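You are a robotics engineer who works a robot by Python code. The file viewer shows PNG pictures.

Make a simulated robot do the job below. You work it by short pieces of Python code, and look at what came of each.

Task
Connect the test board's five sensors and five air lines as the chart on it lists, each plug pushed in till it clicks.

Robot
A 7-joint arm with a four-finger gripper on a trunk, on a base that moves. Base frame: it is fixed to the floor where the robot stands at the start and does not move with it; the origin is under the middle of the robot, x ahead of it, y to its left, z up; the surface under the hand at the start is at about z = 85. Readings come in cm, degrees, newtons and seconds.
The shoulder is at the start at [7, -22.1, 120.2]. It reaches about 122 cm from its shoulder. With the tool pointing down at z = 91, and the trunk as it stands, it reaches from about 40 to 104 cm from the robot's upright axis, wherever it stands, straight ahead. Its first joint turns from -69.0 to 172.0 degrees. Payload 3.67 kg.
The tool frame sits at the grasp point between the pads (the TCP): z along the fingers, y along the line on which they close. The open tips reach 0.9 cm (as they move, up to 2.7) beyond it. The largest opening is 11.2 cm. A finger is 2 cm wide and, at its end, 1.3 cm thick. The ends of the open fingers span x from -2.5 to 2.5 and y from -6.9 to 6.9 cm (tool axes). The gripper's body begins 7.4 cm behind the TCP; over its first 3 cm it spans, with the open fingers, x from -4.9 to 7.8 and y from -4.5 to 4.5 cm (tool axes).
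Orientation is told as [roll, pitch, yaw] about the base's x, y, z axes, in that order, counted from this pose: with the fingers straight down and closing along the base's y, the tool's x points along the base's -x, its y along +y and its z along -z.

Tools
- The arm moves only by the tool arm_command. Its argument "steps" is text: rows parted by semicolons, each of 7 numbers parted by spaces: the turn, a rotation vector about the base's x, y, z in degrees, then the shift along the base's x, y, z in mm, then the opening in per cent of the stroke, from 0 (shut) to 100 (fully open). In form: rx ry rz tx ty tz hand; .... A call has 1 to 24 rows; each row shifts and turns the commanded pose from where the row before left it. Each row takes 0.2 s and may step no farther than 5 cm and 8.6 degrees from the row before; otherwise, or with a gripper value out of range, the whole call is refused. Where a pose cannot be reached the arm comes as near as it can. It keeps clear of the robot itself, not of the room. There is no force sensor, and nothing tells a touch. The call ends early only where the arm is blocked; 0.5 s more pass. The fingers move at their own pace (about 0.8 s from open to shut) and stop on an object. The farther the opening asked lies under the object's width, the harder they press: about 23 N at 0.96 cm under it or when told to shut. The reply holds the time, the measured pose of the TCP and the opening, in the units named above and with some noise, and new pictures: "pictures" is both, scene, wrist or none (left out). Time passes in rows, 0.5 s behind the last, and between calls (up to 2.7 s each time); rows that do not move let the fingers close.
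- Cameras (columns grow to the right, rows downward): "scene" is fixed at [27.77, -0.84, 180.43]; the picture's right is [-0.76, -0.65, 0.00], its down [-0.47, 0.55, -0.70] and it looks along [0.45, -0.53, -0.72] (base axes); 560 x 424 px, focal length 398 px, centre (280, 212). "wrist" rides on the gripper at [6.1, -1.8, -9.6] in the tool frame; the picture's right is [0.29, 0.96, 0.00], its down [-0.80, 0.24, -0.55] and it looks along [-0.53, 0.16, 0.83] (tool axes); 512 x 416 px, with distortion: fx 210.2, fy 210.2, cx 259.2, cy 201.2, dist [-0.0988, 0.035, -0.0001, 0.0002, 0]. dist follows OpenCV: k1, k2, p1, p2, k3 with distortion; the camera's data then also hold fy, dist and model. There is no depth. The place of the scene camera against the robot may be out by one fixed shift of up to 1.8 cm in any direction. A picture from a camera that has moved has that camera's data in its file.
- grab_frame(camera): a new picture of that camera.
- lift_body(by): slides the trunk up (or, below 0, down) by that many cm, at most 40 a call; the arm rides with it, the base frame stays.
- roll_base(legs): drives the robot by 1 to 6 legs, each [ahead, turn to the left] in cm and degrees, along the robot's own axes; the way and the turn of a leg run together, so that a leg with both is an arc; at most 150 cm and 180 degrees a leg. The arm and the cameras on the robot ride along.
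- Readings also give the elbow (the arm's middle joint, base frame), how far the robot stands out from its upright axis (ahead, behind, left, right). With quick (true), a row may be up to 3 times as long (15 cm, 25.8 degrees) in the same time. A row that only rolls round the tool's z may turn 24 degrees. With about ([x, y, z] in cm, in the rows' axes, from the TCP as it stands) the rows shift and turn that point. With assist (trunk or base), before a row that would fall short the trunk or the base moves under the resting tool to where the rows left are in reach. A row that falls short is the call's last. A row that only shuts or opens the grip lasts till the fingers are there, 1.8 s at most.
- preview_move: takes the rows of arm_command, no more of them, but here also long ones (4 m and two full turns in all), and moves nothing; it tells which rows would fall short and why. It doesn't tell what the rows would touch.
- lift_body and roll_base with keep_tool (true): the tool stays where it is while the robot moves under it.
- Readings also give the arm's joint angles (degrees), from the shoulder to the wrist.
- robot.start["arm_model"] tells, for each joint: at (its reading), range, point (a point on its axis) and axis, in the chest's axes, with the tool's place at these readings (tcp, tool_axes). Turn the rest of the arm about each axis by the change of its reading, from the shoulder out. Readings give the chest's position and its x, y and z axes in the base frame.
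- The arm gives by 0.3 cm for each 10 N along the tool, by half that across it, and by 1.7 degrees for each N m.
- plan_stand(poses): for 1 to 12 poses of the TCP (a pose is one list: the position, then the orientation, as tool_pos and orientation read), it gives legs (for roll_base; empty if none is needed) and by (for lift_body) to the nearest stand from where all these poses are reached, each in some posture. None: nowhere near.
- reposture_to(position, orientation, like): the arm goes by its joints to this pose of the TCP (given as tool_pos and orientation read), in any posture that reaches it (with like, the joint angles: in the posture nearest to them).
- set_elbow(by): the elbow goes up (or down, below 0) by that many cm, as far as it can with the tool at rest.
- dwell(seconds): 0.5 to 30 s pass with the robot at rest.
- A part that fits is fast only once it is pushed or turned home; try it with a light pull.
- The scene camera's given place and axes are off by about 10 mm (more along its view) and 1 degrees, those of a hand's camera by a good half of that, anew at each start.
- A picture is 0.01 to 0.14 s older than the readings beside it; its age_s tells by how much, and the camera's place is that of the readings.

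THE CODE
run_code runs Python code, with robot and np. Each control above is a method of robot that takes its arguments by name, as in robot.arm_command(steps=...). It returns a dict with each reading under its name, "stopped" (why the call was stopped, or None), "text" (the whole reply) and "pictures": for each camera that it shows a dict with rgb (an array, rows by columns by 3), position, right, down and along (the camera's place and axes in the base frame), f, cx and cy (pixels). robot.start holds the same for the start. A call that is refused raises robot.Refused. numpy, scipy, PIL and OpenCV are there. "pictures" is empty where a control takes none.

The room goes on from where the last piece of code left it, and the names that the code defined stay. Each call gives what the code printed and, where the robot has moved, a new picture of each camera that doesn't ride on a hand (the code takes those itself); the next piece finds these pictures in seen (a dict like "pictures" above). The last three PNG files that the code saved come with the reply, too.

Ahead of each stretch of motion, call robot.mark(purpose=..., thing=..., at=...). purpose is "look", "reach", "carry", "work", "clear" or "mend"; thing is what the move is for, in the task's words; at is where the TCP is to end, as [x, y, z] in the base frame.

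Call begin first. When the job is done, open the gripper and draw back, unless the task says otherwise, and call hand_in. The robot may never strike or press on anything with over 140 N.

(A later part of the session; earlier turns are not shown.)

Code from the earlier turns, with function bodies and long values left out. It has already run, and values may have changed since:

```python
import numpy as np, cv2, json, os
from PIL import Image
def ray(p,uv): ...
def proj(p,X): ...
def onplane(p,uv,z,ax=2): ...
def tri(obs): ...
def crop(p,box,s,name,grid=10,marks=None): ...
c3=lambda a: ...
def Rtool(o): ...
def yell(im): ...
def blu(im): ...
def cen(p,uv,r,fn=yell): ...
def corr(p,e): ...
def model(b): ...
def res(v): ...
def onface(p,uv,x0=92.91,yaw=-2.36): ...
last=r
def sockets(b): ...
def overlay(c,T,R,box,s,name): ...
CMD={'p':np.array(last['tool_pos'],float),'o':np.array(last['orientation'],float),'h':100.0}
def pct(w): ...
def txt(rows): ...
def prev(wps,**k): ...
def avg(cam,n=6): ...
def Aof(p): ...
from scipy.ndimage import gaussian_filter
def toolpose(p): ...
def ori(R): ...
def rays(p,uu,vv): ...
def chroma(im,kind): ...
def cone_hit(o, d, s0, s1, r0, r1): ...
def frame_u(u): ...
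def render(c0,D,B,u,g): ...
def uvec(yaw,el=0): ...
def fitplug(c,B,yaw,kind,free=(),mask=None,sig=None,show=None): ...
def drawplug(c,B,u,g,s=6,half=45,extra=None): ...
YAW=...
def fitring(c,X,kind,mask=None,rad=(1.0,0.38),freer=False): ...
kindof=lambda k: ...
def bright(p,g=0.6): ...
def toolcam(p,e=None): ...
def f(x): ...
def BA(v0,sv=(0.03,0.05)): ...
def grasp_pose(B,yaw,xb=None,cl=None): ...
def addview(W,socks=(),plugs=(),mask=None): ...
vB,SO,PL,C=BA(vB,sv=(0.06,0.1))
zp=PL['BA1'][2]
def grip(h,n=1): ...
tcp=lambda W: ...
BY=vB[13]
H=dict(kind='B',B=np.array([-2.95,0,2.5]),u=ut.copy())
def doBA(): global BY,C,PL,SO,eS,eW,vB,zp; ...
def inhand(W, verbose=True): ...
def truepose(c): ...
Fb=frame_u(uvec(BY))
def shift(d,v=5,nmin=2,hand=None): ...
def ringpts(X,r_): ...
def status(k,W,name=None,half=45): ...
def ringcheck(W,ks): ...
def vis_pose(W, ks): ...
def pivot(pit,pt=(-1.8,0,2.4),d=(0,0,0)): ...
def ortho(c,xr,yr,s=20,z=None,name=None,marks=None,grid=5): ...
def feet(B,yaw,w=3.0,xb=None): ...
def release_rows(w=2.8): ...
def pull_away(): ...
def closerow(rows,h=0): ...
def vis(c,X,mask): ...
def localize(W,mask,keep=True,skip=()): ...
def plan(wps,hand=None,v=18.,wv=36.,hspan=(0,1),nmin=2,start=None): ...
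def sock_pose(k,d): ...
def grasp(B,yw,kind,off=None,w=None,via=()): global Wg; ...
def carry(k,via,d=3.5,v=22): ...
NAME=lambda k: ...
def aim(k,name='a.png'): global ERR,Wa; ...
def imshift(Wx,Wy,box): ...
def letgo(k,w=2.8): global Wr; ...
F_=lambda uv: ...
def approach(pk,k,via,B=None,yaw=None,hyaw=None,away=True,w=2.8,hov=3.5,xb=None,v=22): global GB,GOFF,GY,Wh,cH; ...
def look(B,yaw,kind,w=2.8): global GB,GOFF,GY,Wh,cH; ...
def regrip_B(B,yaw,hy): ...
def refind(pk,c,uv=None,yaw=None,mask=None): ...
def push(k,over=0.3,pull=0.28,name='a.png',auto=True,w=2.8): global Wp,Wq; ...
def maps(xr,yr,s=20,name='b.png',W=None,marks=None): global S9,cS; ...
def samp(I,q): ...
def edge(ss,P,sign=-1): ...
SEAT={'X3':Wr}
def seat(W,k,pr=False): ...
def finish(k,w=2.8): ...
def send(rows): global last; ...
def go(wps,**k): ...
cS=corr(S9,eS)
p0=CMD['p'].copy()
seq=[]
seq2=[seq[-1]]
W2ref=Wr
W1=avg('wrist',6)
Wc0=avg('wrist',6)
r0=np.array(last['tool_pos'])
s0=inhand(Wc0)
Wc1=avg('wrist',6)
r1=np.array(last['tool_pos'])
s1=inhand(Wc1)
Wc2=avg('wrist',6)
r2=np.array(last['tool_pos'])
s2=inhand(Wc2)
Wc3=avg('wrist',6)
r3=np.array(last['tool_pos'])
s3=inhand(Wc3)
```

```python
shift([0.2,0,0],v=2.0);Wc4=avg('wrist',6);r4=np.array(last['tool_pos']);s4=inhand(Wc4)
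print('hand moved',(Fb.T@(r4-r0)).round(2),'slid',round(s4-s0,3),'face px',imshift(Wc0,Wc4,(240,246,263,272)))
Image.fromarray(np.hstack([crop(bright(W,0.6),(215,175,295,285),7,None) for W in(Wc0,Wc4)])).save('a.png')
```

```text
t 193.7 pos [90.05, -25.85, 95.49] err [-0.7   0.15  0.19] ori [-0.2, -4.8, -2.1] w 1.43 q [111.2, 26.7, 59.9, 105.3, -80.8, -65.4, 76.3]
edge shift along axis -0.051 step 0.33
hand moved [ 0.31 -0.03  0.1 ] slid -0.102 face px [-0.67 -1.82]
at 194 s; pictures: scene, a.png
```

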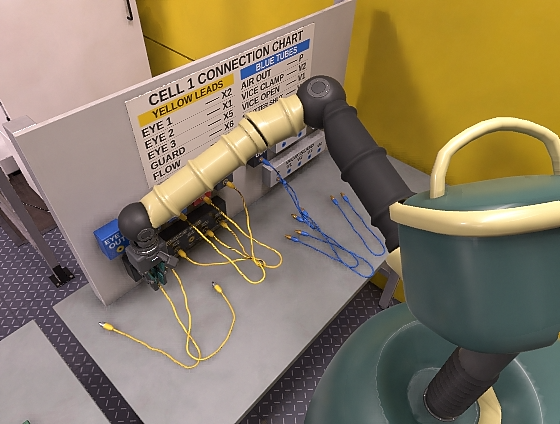

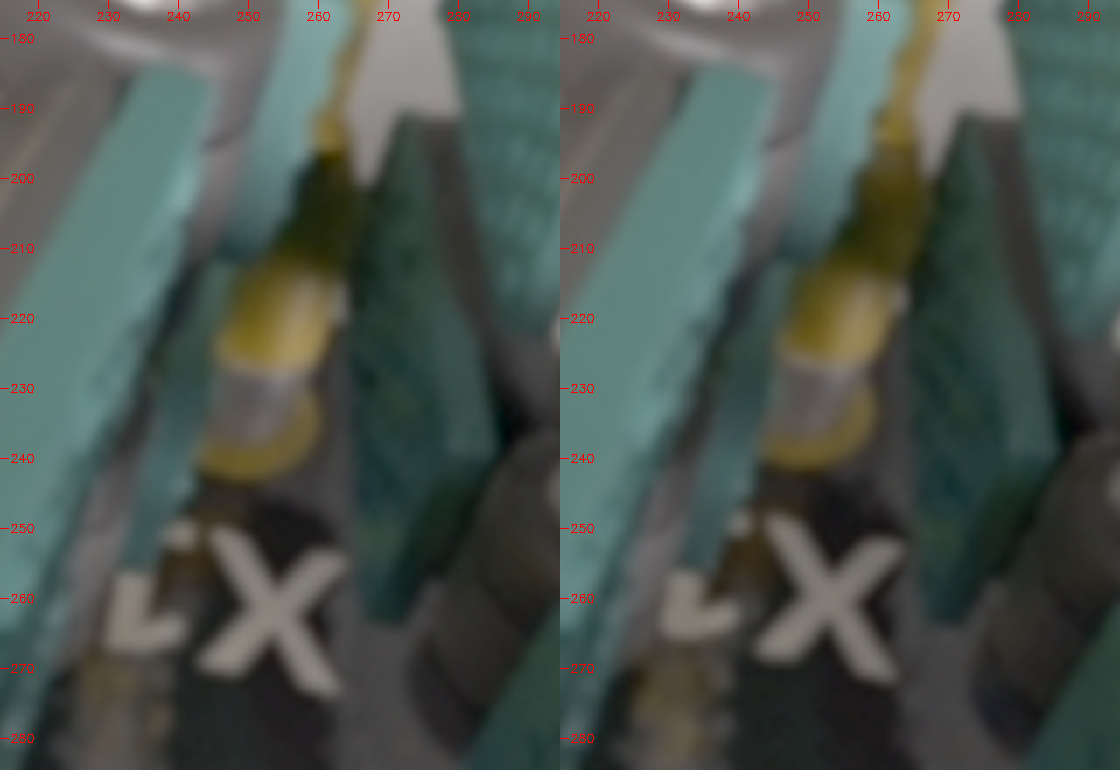

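```python
shift([-0.66,0,0],v=2.5);Wc5=avg('wrist',6);r5=np.array(last['tool_pos']);s5=inhand(Wc5)
print('hand moved',(Fb.T@(r5-r0)).round(2),'slid',round(s5-s0,3),'face px',imshift(Wc0,Wc5,(240,246,263,272)))
o=letgo('X1');SEAT['X1b']=Wr;seat(Wr,'X1')
Image.fromarray(np.hstack([crop(bright(W,0.6),(215,175,295,285),7,None) for W in(W1,Wr,W2ref)])).save('a.png')
maps((55,100),(-50,0),s=14)
```

```text
t 194.5 pos [90.03, -25.85, 95.44] err [-0.06  0.13  0.14] ori [-0.1, -5.3, -2.1] w 1.43 q [111.2, 27.0, 60.2, 105.9, -81.7, -65.4, 77.0]
edge shift along axis -0.07 step 0.32
hand moved [ 0.29 -0.03  0.05] slid -0.121 face px [-0.65 -1.66]
t 195.4 pos [89.96, -25.94, 95.49] err [-0.13  0.04  0.19] ori [-0.1, -5.4, -2.2] w 2.76 q [111.3, 27.0, 60.2, 106.0, -81.7, -65.4, 77.2]
spring back [-0.07 -0.09  0.05]
X1 body edge from face 1.24 [1.17 1.19 1.24 1.25 1.25] ring inner edge 0.62 view slope 0.99
at 195 s; pictures: scene, a.png, b.png
```

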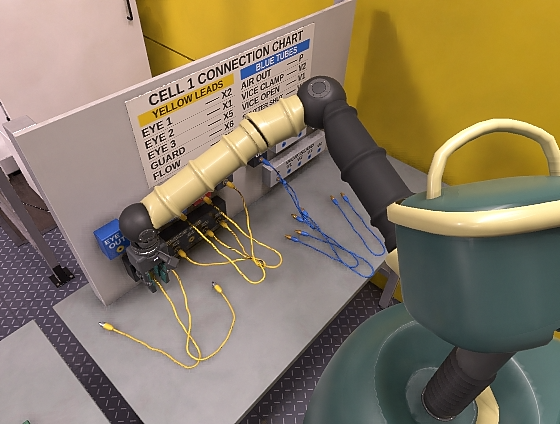

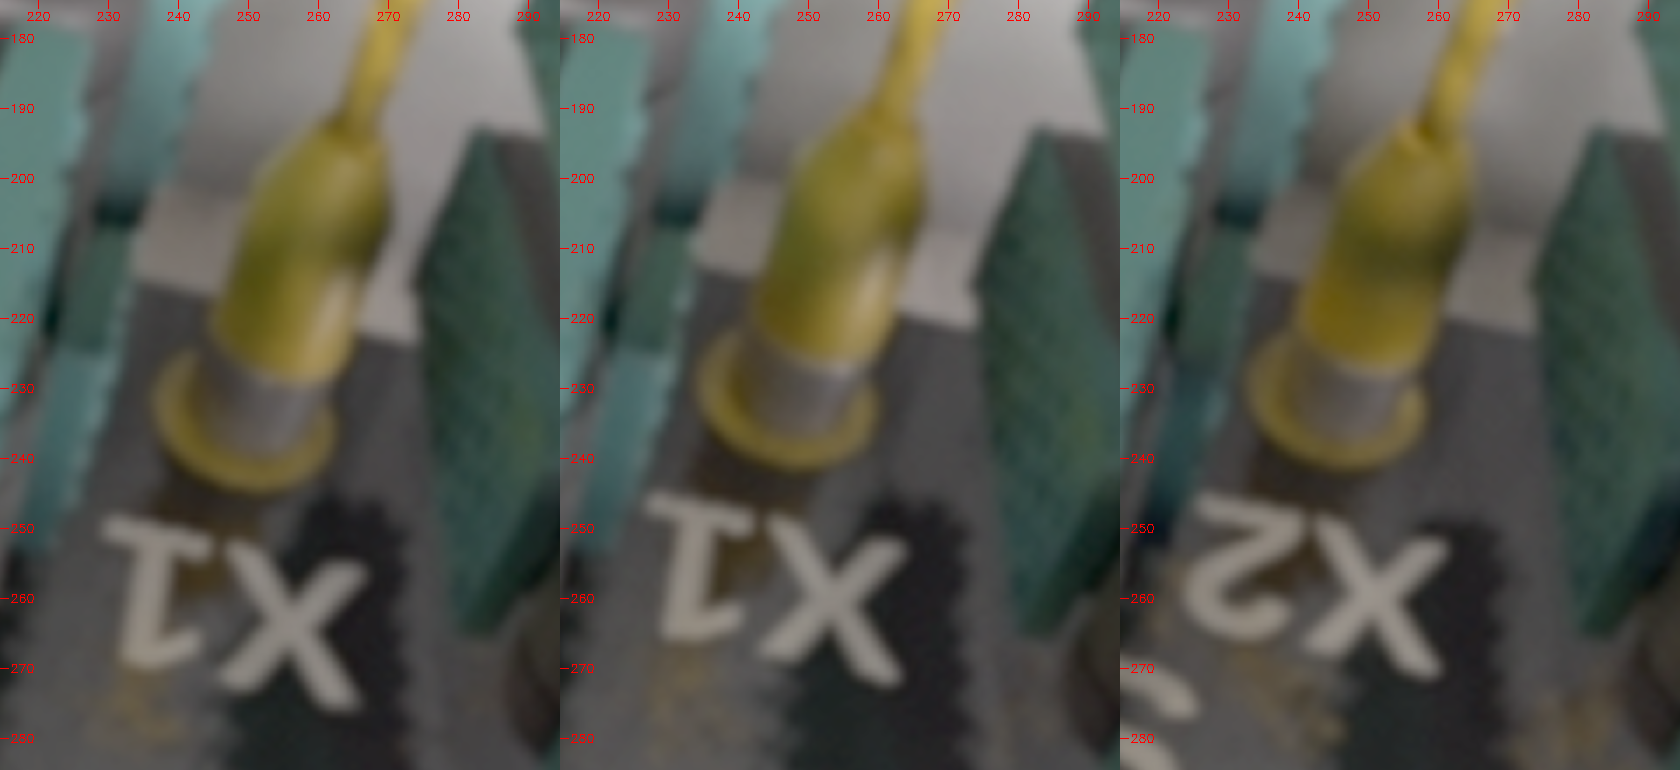

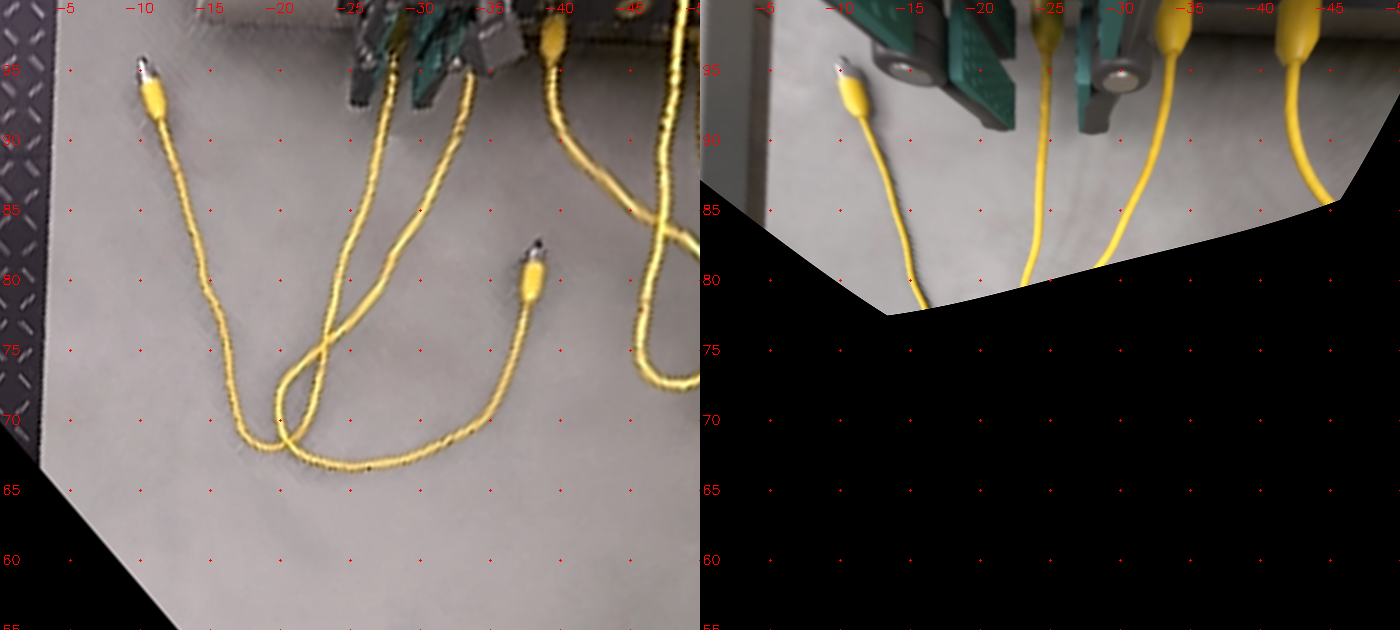

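```python
ks=list(globals().keys());i=ks.index('finish')
for k in ks[i-10:]:
    v=globals()[k]
    print(k,type(v).__name__, (len(v) if hasattr(v,'__len__') else v))
```

```text
up_ function <function up at 0x7f8e3a3cbd80>
refind function <function refind at 0x7f8e3a36d580>
POS dict 3
Bq ndarray 720
maps function <function maps at 0x7f8e3a36c860>
samp function <function samp at 0x7f8e3a36dda0>
edge function <function edge at 0x7f8e3a36d6c0>
seat function <function seat at 0x7f8e3a36e200>
SEAT dict 7
__warningregistry__ dict 2
finish function <function finish at 0x7f8e3a36fd80>
pobs_YB1 NoneType None
wp1 list 4
wp2 list 5
S10 dict 9
p0 ndarray 3
seq list 7
seq2 list 4
m ndarray 2
names list 82
W2ref dict 13
P2ref ndarray 3
Wc0 dict 13
r0 ndarray 3
s0 float64 0.05062020448111289
Wc1 dict 13
s1 float64 0.04598249182379702
Wc2 dict 13
r2 ndarray 3
s2 float64 0.04065758235536277
Wc3 dict 13
r3 ndarray 3
s3 float64 0.037581135438909175
Wc4 dict 13
r4 ndarray 3
s4 float64 -0.051437546276771266
Wc5 dict 13
r5 ndarray 3
s5 float64 -0.07021734449986919
at 195 s; pictures: none, as the robot has not moved
```

```python
def desc(e):
    if isinstance(e,dict): return 'pic'
    if isinstance(e,(tuple,list)): return [desc(x) for x in e]
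    return np.round(e,2)
for e in seq+seq2: print(desc(e))
print(p0)
pics=[[x for x in (e if isinstance(e,(tuple,list)) else [e]) if isinstance(x,dict)][0] for e in seq+seq2]
for a,b in zip(pics[:-1],pics[1:]):
    print(imshift(a,b,(240,246,263,272)),round(inhand(b,False),3),(Fb.T@(np.array(b['position'])-pics[0]['position'])).round(2))
Image.fromarray(np.hstack([crop(bright(W,0.6),(232,205,272,285),4,None) for W in pics])).save('a.png')
```

```text
pic
pic
pic
pic
pic
pic
pic
pic
pic
pic
pic
[ 85.24870094 -30.92904177  95.39612646]
[ 0.48 -0.91] -0.085 [ 0.24 -0.04 -0.04]
[ 0.29 -0.88] -0.084 [ 0.27 -0.17 -0.01]
[ 1.01 -2.03] -0.085 [ 0.36 -0.22 -0.04]
[ 0.56 -1.96] -0.097 [ 0.7  -0.07 -0.14]
[-0.   -0.06] -0.093 [ 0.71 -0.08 -0.12]
[ 0.31 -0.  ] -0.156 [ 0.96 -0.07  0.  ]
[0.01 0.  ] -0.156 [ 0.96 -0.07  0.  ]
[-0.    0.35] -0.156 [ 0.77 -0.08 -0.17]
[0.01 0.07] -0.151 [ 0.73 -0.09 -0.19]
[-0.02  0.1 ] -0.147 [ 0.64 -0.35 -0.12]
at 195 s; pictures: a.png
```

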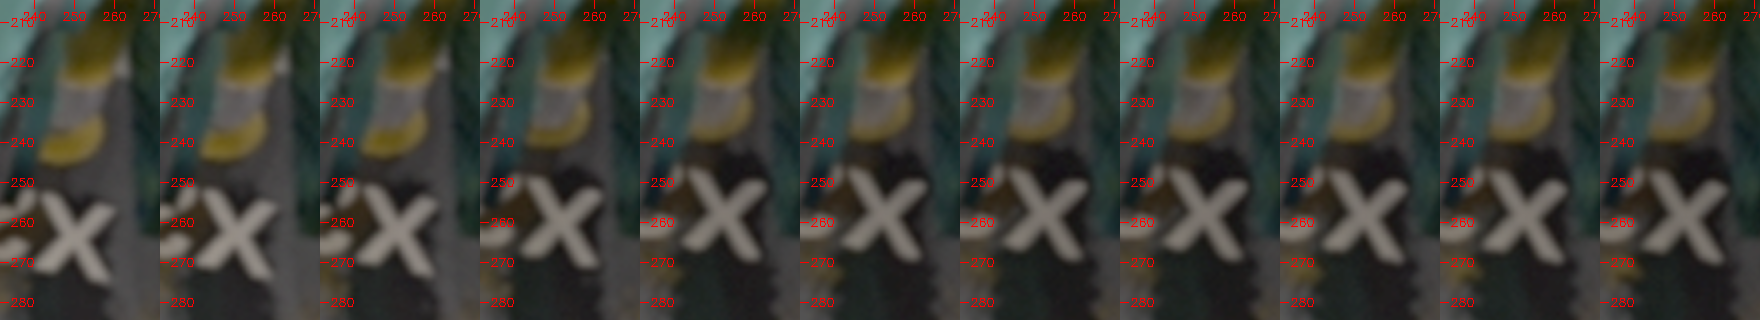

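```python
PL['YE2']=np.array([80.0,-38.1,zp]);YAW['YE2']=-10
B,yw=refind('YE2',cS)
T,o,_=grasp_pose(B,yw);print(T,o)
approach('YE2','EYE1',[(np.array([81.5,-30.3,96.8]),np.array([0,-4.5,(yw-2)/2])),(np.array([T[0]+0.3,-32.8,T[2]+4.6]),None)],B=B,yaw=yw,v=18)
S9=avg('scene');crop(S9,(120,190,300,360),6,'c.png')
```

```text
YE2 [ 80.95 -38.08  85.61] -8.8 0.143
[ 77.62716981 -37.56238464  87.88559693] [ 0.         -4.         -8.81866494]
t 197.7 pos [77.74, -37.65, 91.51] err [-0.05  0.05  0.28] ori [0.0, -3.8, -9.0] w 2.76 q [114.7, 41.5, 52.3, 125.9, -90.8, -63.0, 89.9]
no landmarks
plug [ 80.94 -38.11  85.61] moved [-0.02 -0.03  0.  ] yaw -10.5 fit 0.068 GOFF [-0.11  0.08  0.25]
at 198 s; pictures: scene, b.png, c.png
```

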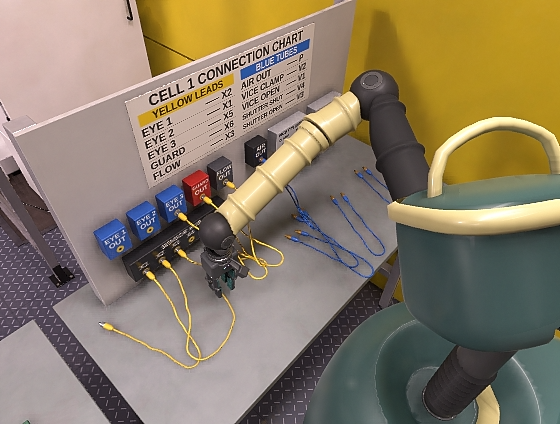

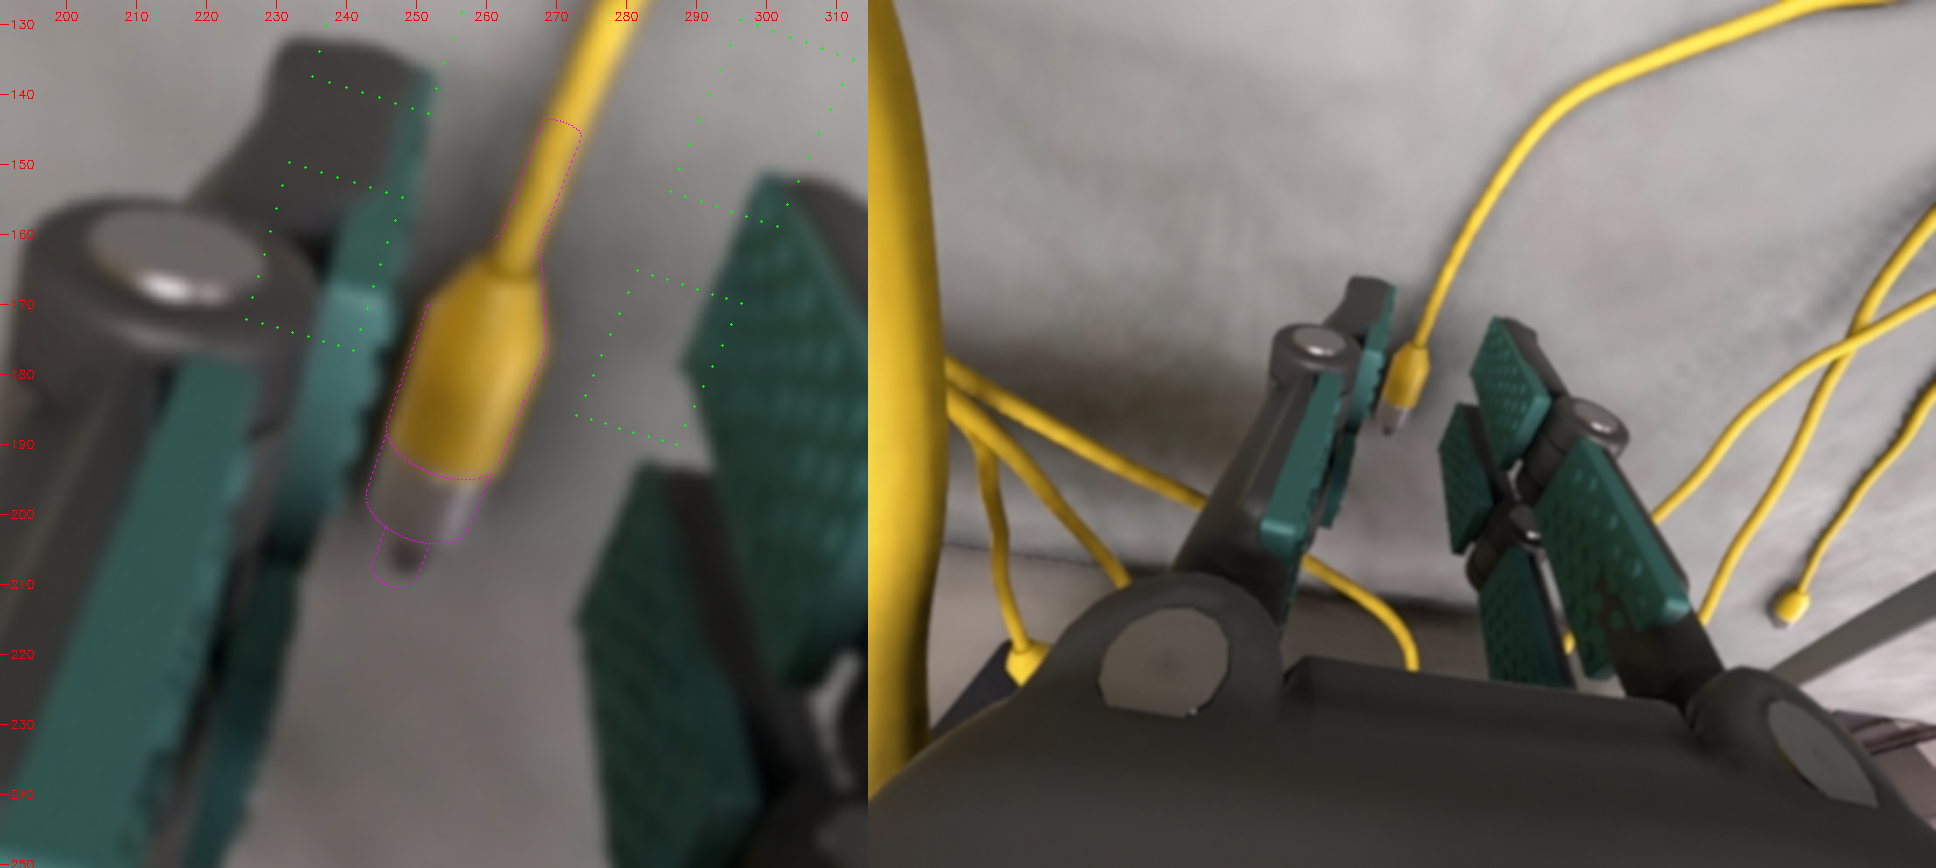

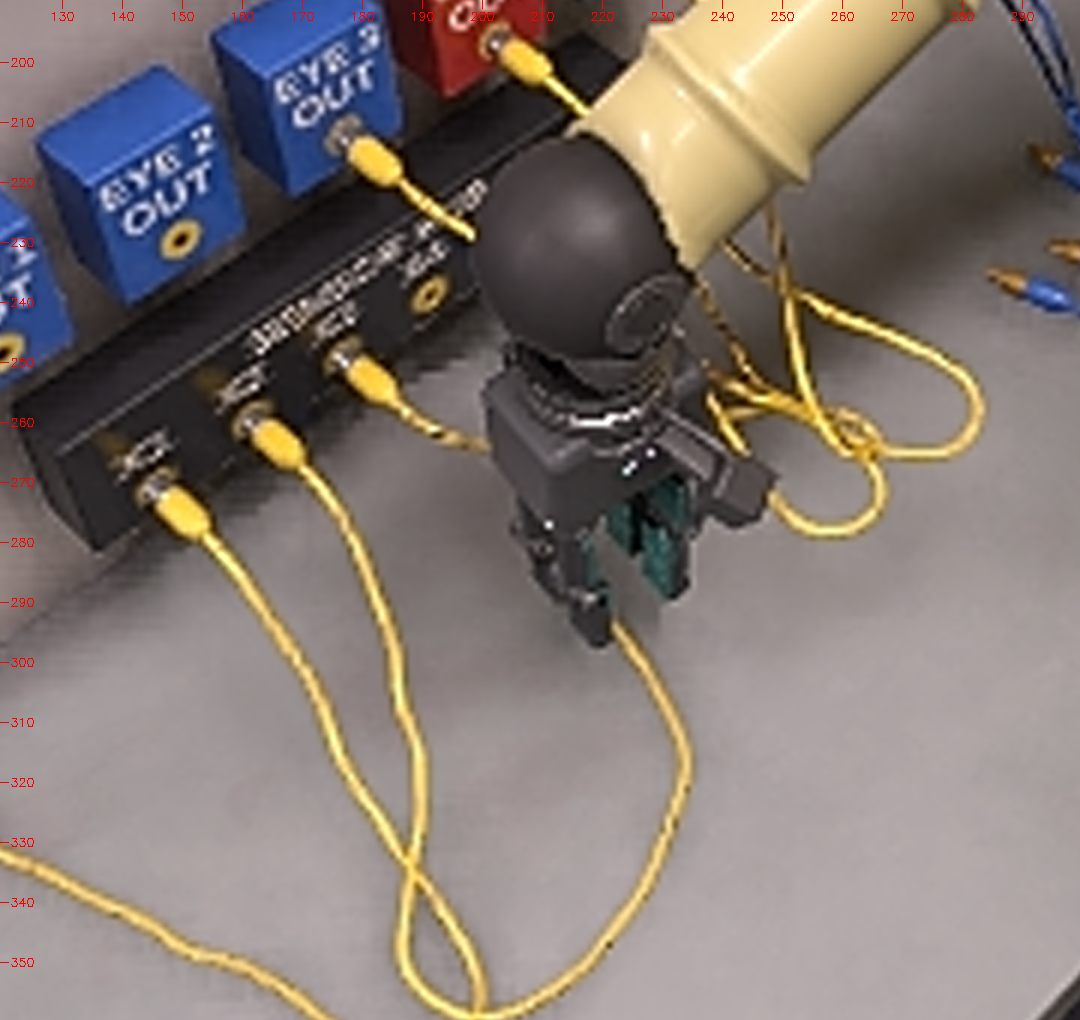

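```python
grasp(GB,GY,'Y',off=GOFF)
carry('EYE1',[(np.array([77.6,-34.5,94.0]),np.array([0,-4,-8.])),(np.array([80.5,-26.5,104.0]),None)],v=20)
aim('EYE1','c.png')
```

```text
t 199.5 pos [77.6, -37.4, 87.82] err [-0.14  0.17  0.19] ori [-0.1, -4.1, -10.9] w 1.38 q [111.4, 40.4, 51.2, 125.1, -94.6, -61.2, 93.8]
edge shift along axis -0.046 step 0.52
t 202.0 pos [85.55, -21.5, 108.88] err [-0.11  0.25  0.33] ori [-0.2, -4.0, -2.5] w 1.38 q [120.1, 25.2, 66.4, 107.8, -70.6, -72.9, 78.7]
marks ['EYE1', 'EYE2', 'X4'] rms 0.32 fix [ 0.04  0.2  -0.03] true-CMD [-0.17  0.15  0.35] [-0.14 -0.12 -0.26]
edge shift along axis -0.032 step 0.45
ring fit [0. 0. 0.] 3.8 socket - tip [ 3.54  0.02 -0.2 ]
at 202 s; pictures: scene, c.png
```

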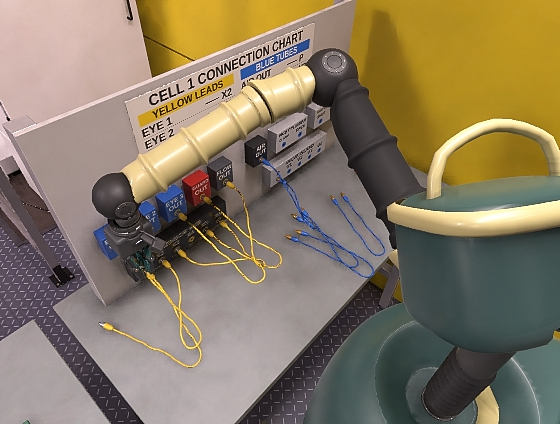

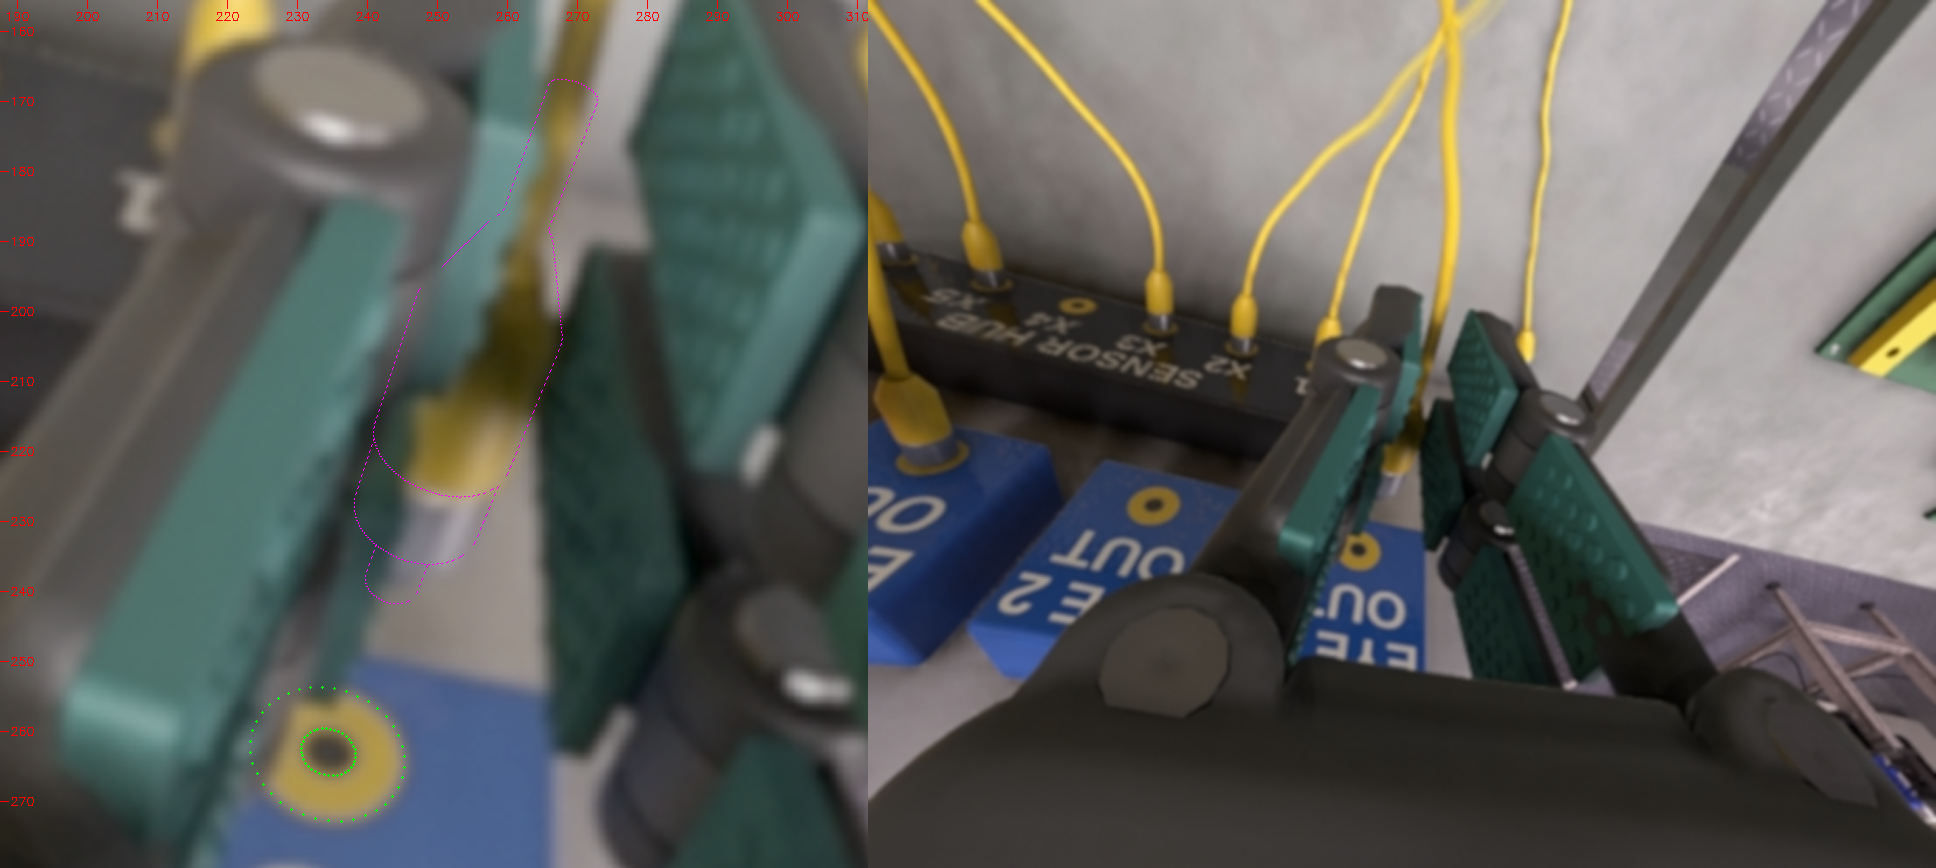

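```python
robot.mark(purpose='work',thing=NAME('EYE1'),at=sock_pose('EYE1',-1.1)[0].round(1).tolist())
P0=CMD['p']+Fb@ERR;O0=CMD['o'].copy();R0r=np.array(last['tool_pos'])+Fb@ERR;LOG=[]
def gap(W):
    # px from the body edge to the ring's near edge, along the plug
    I=chroma(W['rgb'],H['kind']);P=[]
    ss=np.linspace(0,34,137)
    for dx in(-1,0,1,2):
        q=np.array([254.5+dx,217])+np.outer(ss,[-0.29,0.957]);q=q.astype(np.float32);P.append(cv2.remap(I,q[:,0:1],q[:,1:2],cv2.INTER_LINEAR).ravel())
    return ss,np.mean(P,0)
def st(d,v=2.5,via=()):
    send(plan(list(via)+[(P0+Fb@[d,0,0],O0)],v=v));W=avg('wrist',6);s=inhand(W,False)
    rr=np.mean([W['position']],0);m=Fb.T@(np.array(last['tool_pos'])-R0r)
    sh=imshift(LOG[-1][1],W,(238,247,262,272)) if LOG else None
    LOG.append((d,W,s));print('cmd depth',d,'read',m.round(2),'slid',round(s-inhand(Wa,False),3),'face px',sh,'pitch',last['orientation'][1])
st(1.02,v=4.5,via=[(P0-Fb@[ERR[0]*0.5,0,0],O0)])
st(0.36)
Image.fromarray(np.hstack([crop(bright(l[1],0.6),(215,195,285,285),7,None) for l in LOG])).save('a.png')
```

```text
t 204.2 pos [89.57, -21.81, 108.66] err [-0.64  0.1   0.31] ori [-0.2, -3.5, -2.6] w 1.38 q [117.8, 24.2, 66.5, 101.7, -70.4, -74.2, 74.1]
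cmd depth 1.02 read [ 0.49 -0.18 -0.02] slid 0.023 face px None pitch -3.5
t 205.0 pos [89.67, -21.71, 108.5] err [0.12 0.17 0.15] ori [-0.1, -4.3, -2.3] w 1.38 q [118.2, 24.4, 66.3, 102.5, -71.0, -73.5, 74.5]
cmd depth 0.36 read [ 0.58 -0.07 -0.18] slid 0.029 face px [0.14 0.15] pitch -4.3
at 205 s; pictures: scene, a.png
```

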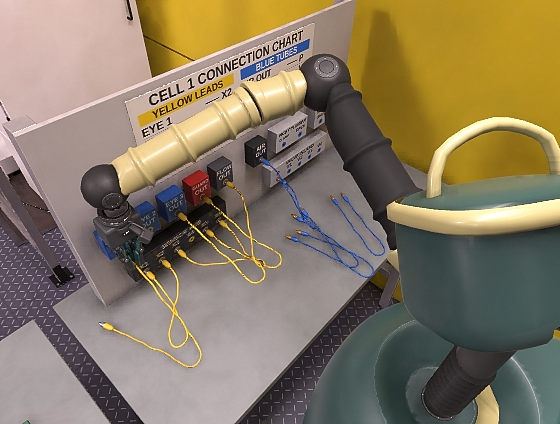

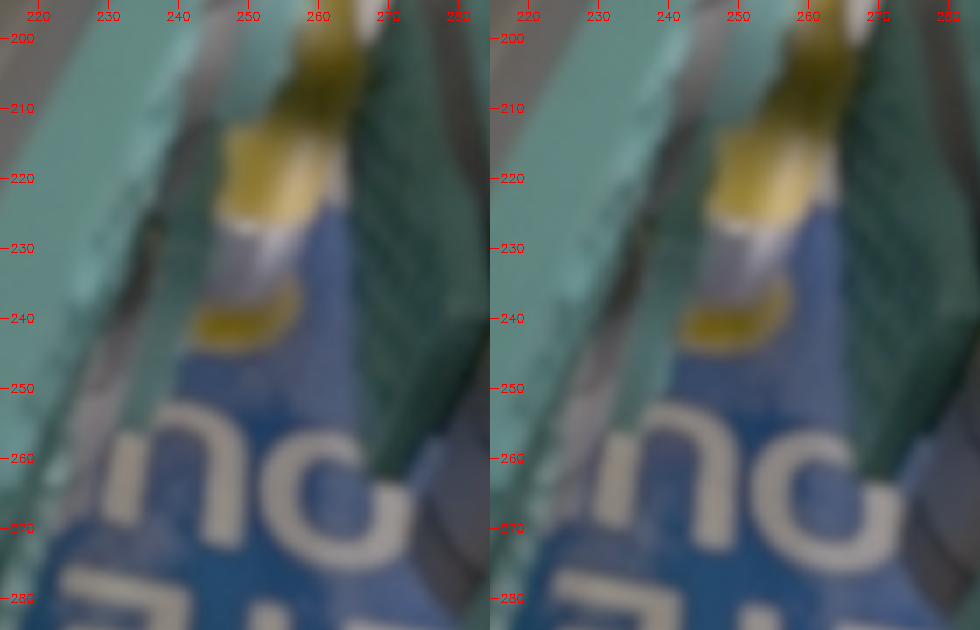

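```python
def gapx(W):
    ss,P=gap(W);g=np.gradient(gaussian_filter(P,2));
    a=ss<14;e1=edge(ss[a]/8,P[a])*8;b=ss>19;e2=edge(ss[b]/8,P[b])*8;return round(e2-e1,2)
print('ref X2 home',[gapx(W) for W in seq[-3:]+seq2],'X2 steps',[gapx(W) for W in seq[:4]],'X1',[gapx(W) for W in(Wc0,Wc1,Wc2,Wc3,Wc4,Wc5)])
st(0.05)
st(1.25)
print([gapx(l[1]) for l in LOG])
Image.fromarray(np.hstack([crop(bright(l[1],0.6),(225,195,275,285),7,None) for l in LOG])).save('a.png')
```

```text
ref X2 home [np.float64(15.98), np.float64(15.92), np.float64(16.51), np.float64(16.51), np.float64(16.47), np.float64(16.45), np.float64(16.48)] X2 steps [np.float64(21.69), np.float64(20.87), np.float64(19.52), np.float64(17.36)] X1 [np.float64(17.45), np.float64(17.66), np.float64(17.44), np.float64(16.95), np.float64(16.95), np.float64(17.16)]
t 205.9 pos [89.02, -21.64, 108.41] err [-0.22  0.23  0.06] ori [-0.2, -4.0, -2.5] w 1.38 q [118.4, 24.4, 66.2, 102.9, -70.7, -73.6, 75.0]
cmd depth 0.05 read [-0.07 -0.03 -0.27] slid 0.006 face px [-2.13  4.32] pitch -4.0
t 206.9 pos [90.08, -21.78, 108.49] err [-0.36  0.14  0.14] ori [-0.2, -3.5, -2.2] w 1.38 q [118.1, 24.0, 66.0, 101.3, -70.1, -73.8, 73.4]
cmd depth 1.25 read [ 1.   -0.13 -0.19] slid 0.079 face px [ 3.54 -7.28] pitch -3.5
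[np.float64(19.51), np.float64(19.56), np.float64(23.51), np.float64(15.95)]
at 207 s; pictures: scene, a.png
```

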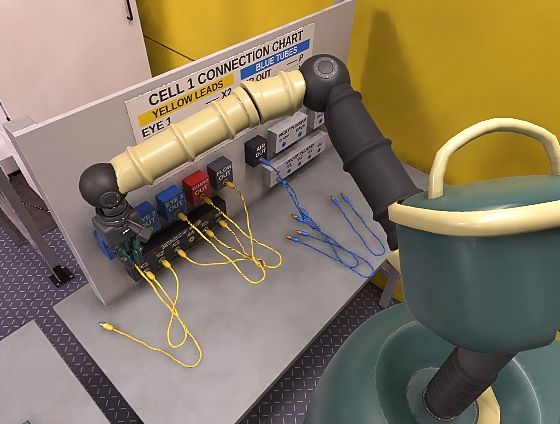

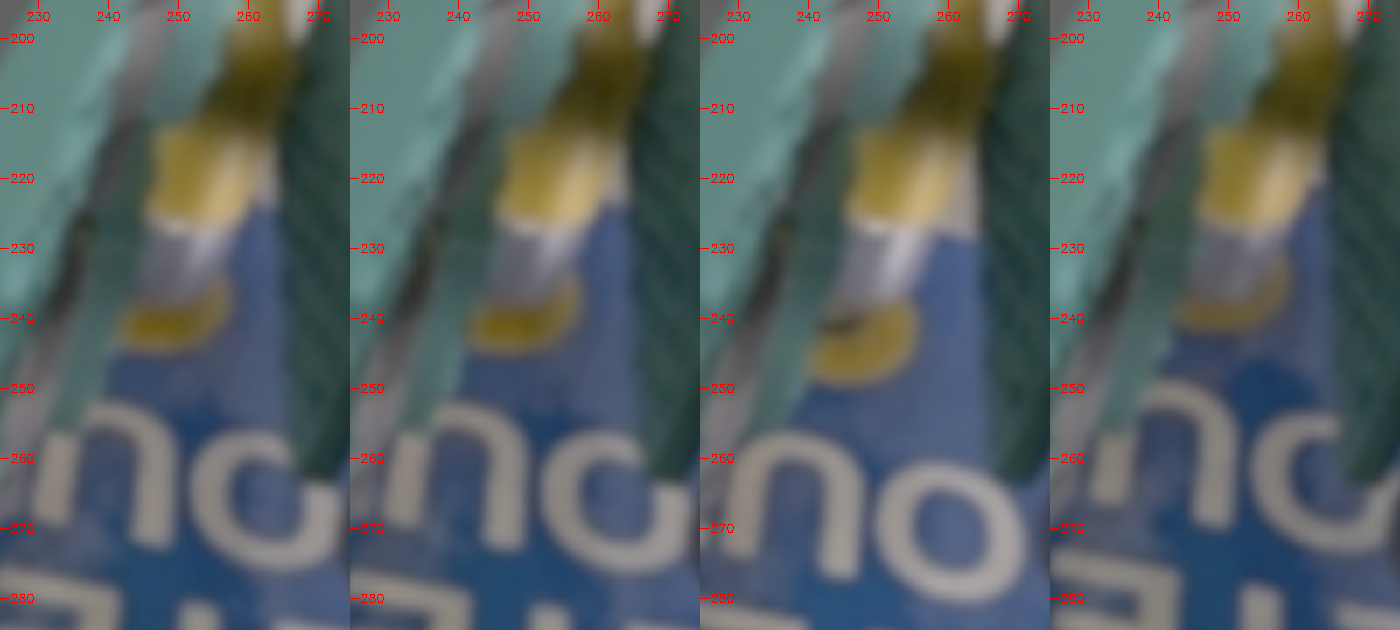

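```python
st(1.45)
st(0.47)
st(0.22)
print([gapx(l[1]) for l in LOG])
Image.fromarray(np.hstack([crop(bright(l[1],0.6),(225,195,275,285),7,None) for l in LOG[-4:]])).save('a.png')
```

```text
t 207.4 pos [90.09, -21.8, 108.51] err [-0.55  0.12  0.16] ori [-0.1, -3.4, -2.0] w 1.38 q [118.0, 24.1, 66.0, 101.1, -69.9, -73.9, 73.0]
cmd depth 1.45 read [ 1.01 -0.15 -0.17] slid 0.076 face px [ 0.21 -0.11] pitch -3.4
t 208.6 pos [89.83, -21.82, 108.44] err [0.17 0.07 0.09] ori [0.0, -4.3, -2.1] w 1.38 q [118.0, 24.5, 66.4, 102.4, -71.2, -73.5, 74.4]
cmd depth 0.47 read [ 0.75 -0.18 -0.24] slid 0.071 face px [-0.57  2.07] pitch -4.3
t 209.4 pos [89.42, -21.78, 108.51] err [0.01 0.1  0.16] ori [0.0, -4.3, -2.1] w 1.38 q [118.1, 24.6, 66.3, 102.8, -71.2, -73.4, 74.7]
cmd depth 0.22 read [ 0.34 -0.15 -0.17] slid 0.025 face px [-1.5   3.71] pitch -4.3
[np.float64(19.51), np.float64(19.56), np.float64(23.51), np.float64(15.95), np.float64(15.93), np.float64(17.99), np.float64(22.3)]
at 209 s; pictures: scene, a.png
```

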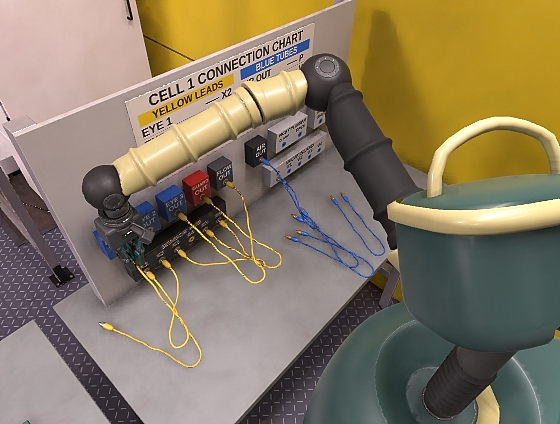

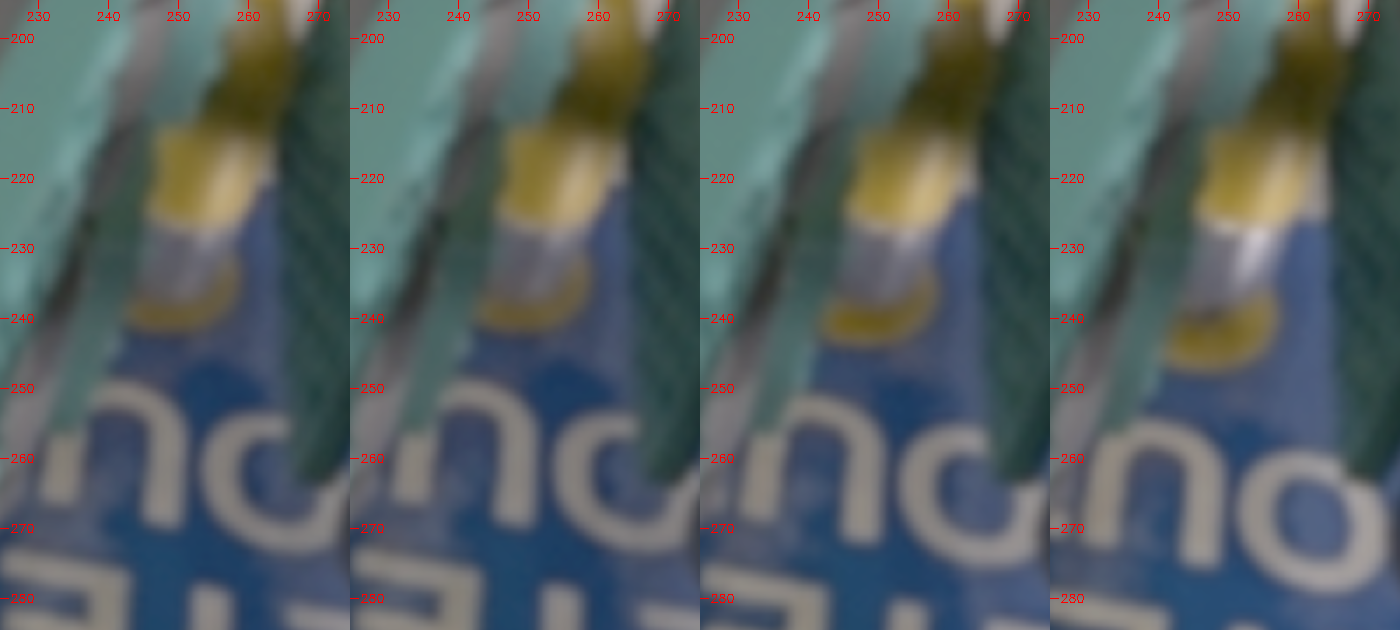

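```python
robot.mark(purpose='work',thing=NAME('EYE1'),at=sock_pose('EYE1',-1.1)[0].round(1).tolist())
st(-0.6,v=4)
fr=Fb.T@(np.array(last['tool_pos'])-CMD['p']);print('free err',fr.round(2))
P0=P0+Fb@[0,-0.1,-0.05]
st(1.45,v=3.5)
st(0.68)
print([gapx(l[1]) for l in LOG[-2:]])
Image.fromarray(np.hstack([crop(bright(l[1],0.6),(225,195,275,285),7,None) for l in LOG[-3:]])).save('a.png')
```

```text
t 210.1 pos [88.49, -21.95, 108.41] err [-0.1  -0.1   0.06] ori [-0.1, -4.1, -2.4] w 1.38 q [118.5, 24.7, 66.1, 103.9, -70.9, -73.3, 75.5]
cmd depth -0.6 read [-0.59 -0.36 -0.27] slid 0.02 face px [-1.34  8.  ] pitch -4.1
free err [-0.1  -0.11  0.06]
t 211.7 pos [90.07, -21.76, 108.55] err [-0.57  0.26  0.25] ori [-0.3, -3.5, -2.1] w 1.38 q [117.7, 24.2, 66.4, 101.2, -70.3, -74.2, 73.2]
cmd depth 1.45 read [ 0.99 -0.11 -0.13] slid 0.08 face px [-8.   -1.92] pitch -3.5
t 212.7 pos [90.04, -21.77, 108.52] err [0.17 0.22 0.22] ori [0.1, -4.1, -2.1] w 1.38 q [118.1, 24.4, 66.2, 101.9, -70.7, -73.6, 73.8]
cmd depth 0.68 read [ 0.96 -0.12 -0.16] slid 0.081 face px [0.01 0.2 ] pitch -4.1
[np.float64(16.37), np.float64(16.52)]
at 213 s; pictures: scene, a.png
```

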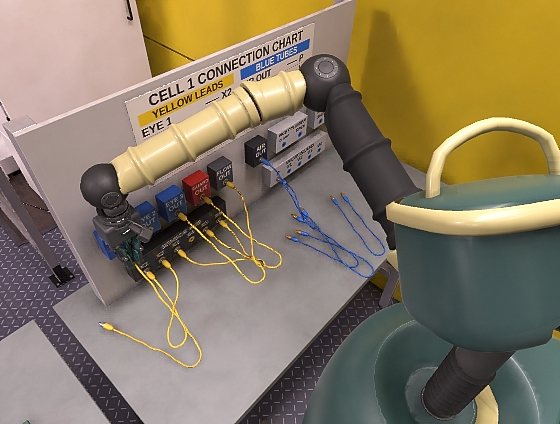

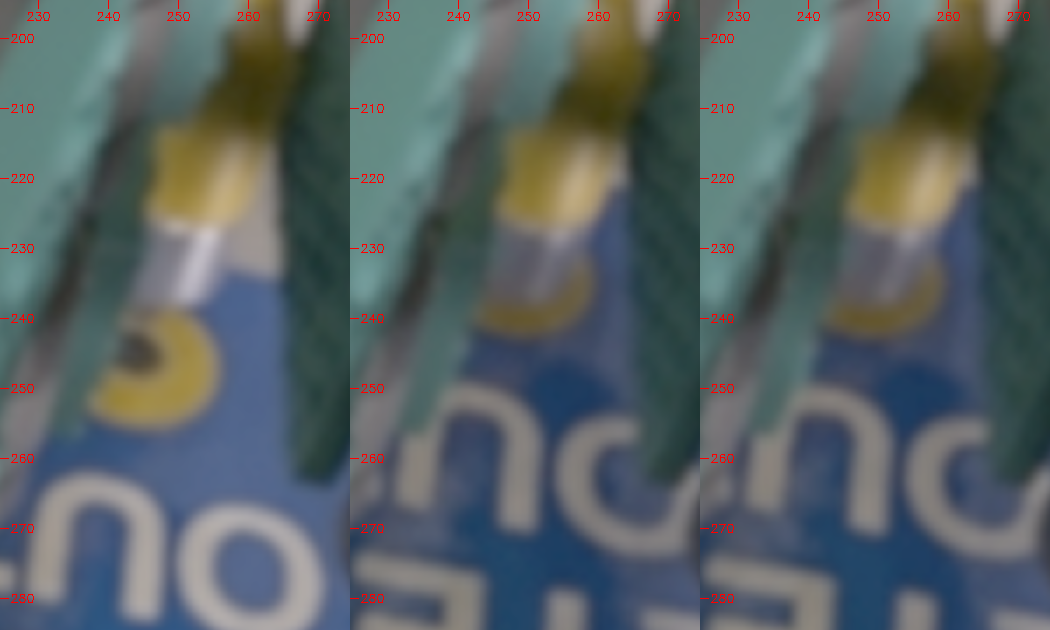

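```python
st(0.57)
print([gapx(l[1]) for l in LOG[-3:]])
```

```text
t 213.2 pos [90.03, -21.91, 108.38] err [0.27 0.08 0.08] ori [0.1, -4.3, -2.3] w 1.38 q [118.2, 24.4, 66.1, 102.1, -71.0, -73.4, 74.0]
cmd depth 0.57 read [ 0.95 -0.26 -0.3 ] slid 0.081 face px [-0.05  0.16] pitch -4.3
[np.float64(16.37), np.float64(16.52), np.float64(16.64)]
at 213 s; pictures: scene
```

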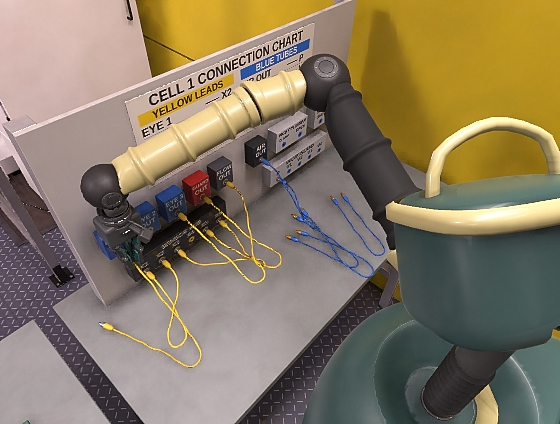

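```python
O0=np.array([0,-4.6,BY]);P0=P0+Fb@[0,0.05,0]
st(1.42,v=3)
print([gapx(l[1]) for l in LOG[-4:]])
```

```text
t 214.1 pos [90.07, -21.9, 108.4] err [-0.54  0.07  0.1 ] ori [-0.2, -4.0, -2.0] w 1.38 q [118.1, 24.1, 65.9, 101.5, -70.5, -73.5, 73.3]
cmd depth 1.42 read [ 0.99 -0.25 -0.28] slid 0.079 face px [-0.17 -0.3 ] pitch -4.0
[np.float64(16.37), np.float64(16.52), np.float64(16.64), np.float64(16.3)]
at 214 s; pictures: scene
```

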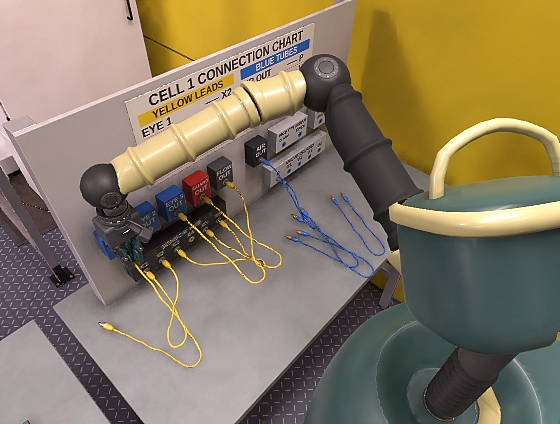

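```python
O0=np.array([0,-4.0,BY]);send(plan([(P0+Fb@[0.98,0,0],O0)],v=2.5))
o=letgo('EYE1');SEAT['EYE1']=Wr;seat(Wr,'EYE1');WE1=avg('wrist',12)
Image.fromarray(np.hstack([o,crop(bright(SEAT['FLOW'],0.6),(215,175,295,285),7,None),crop(bright(SEAT['GUARD'],0.6),(215,175,295,285),7,None)])).save('a.png')
crop(bright(WE1,0.6),(0,80,240,240),7,'c.png')
maps((55,100),(-50,0),s=14)
```

```text
t 214.8 pos [90.08, -21.88, 108.42] err [-0.09  0.08  0.12] ori [-0.2, -3.8, -2.3] w 1.38 q [117.8, 24.3, 66.5, 101.6, -70.7, -74.1, 73.8]
t 216.2 pos [90.04, -21.82, 108.41] err [-0.13  0.14  0.11] ori [-0.1, -3.8, -2.3] w 2.78 q [117.8, 24.4, 66.5, 101.6, -70.6, -74.1, 73.7]
spring back [-0.04  0.06 -0.01]
EYE1 body edge from face 1.26 [1.24 1.24 1.26 1.28 1.28] ring inner edge 0.62 view slope 1.01
at 216 s; pictures: scene, a.png, c.png, b.png
```

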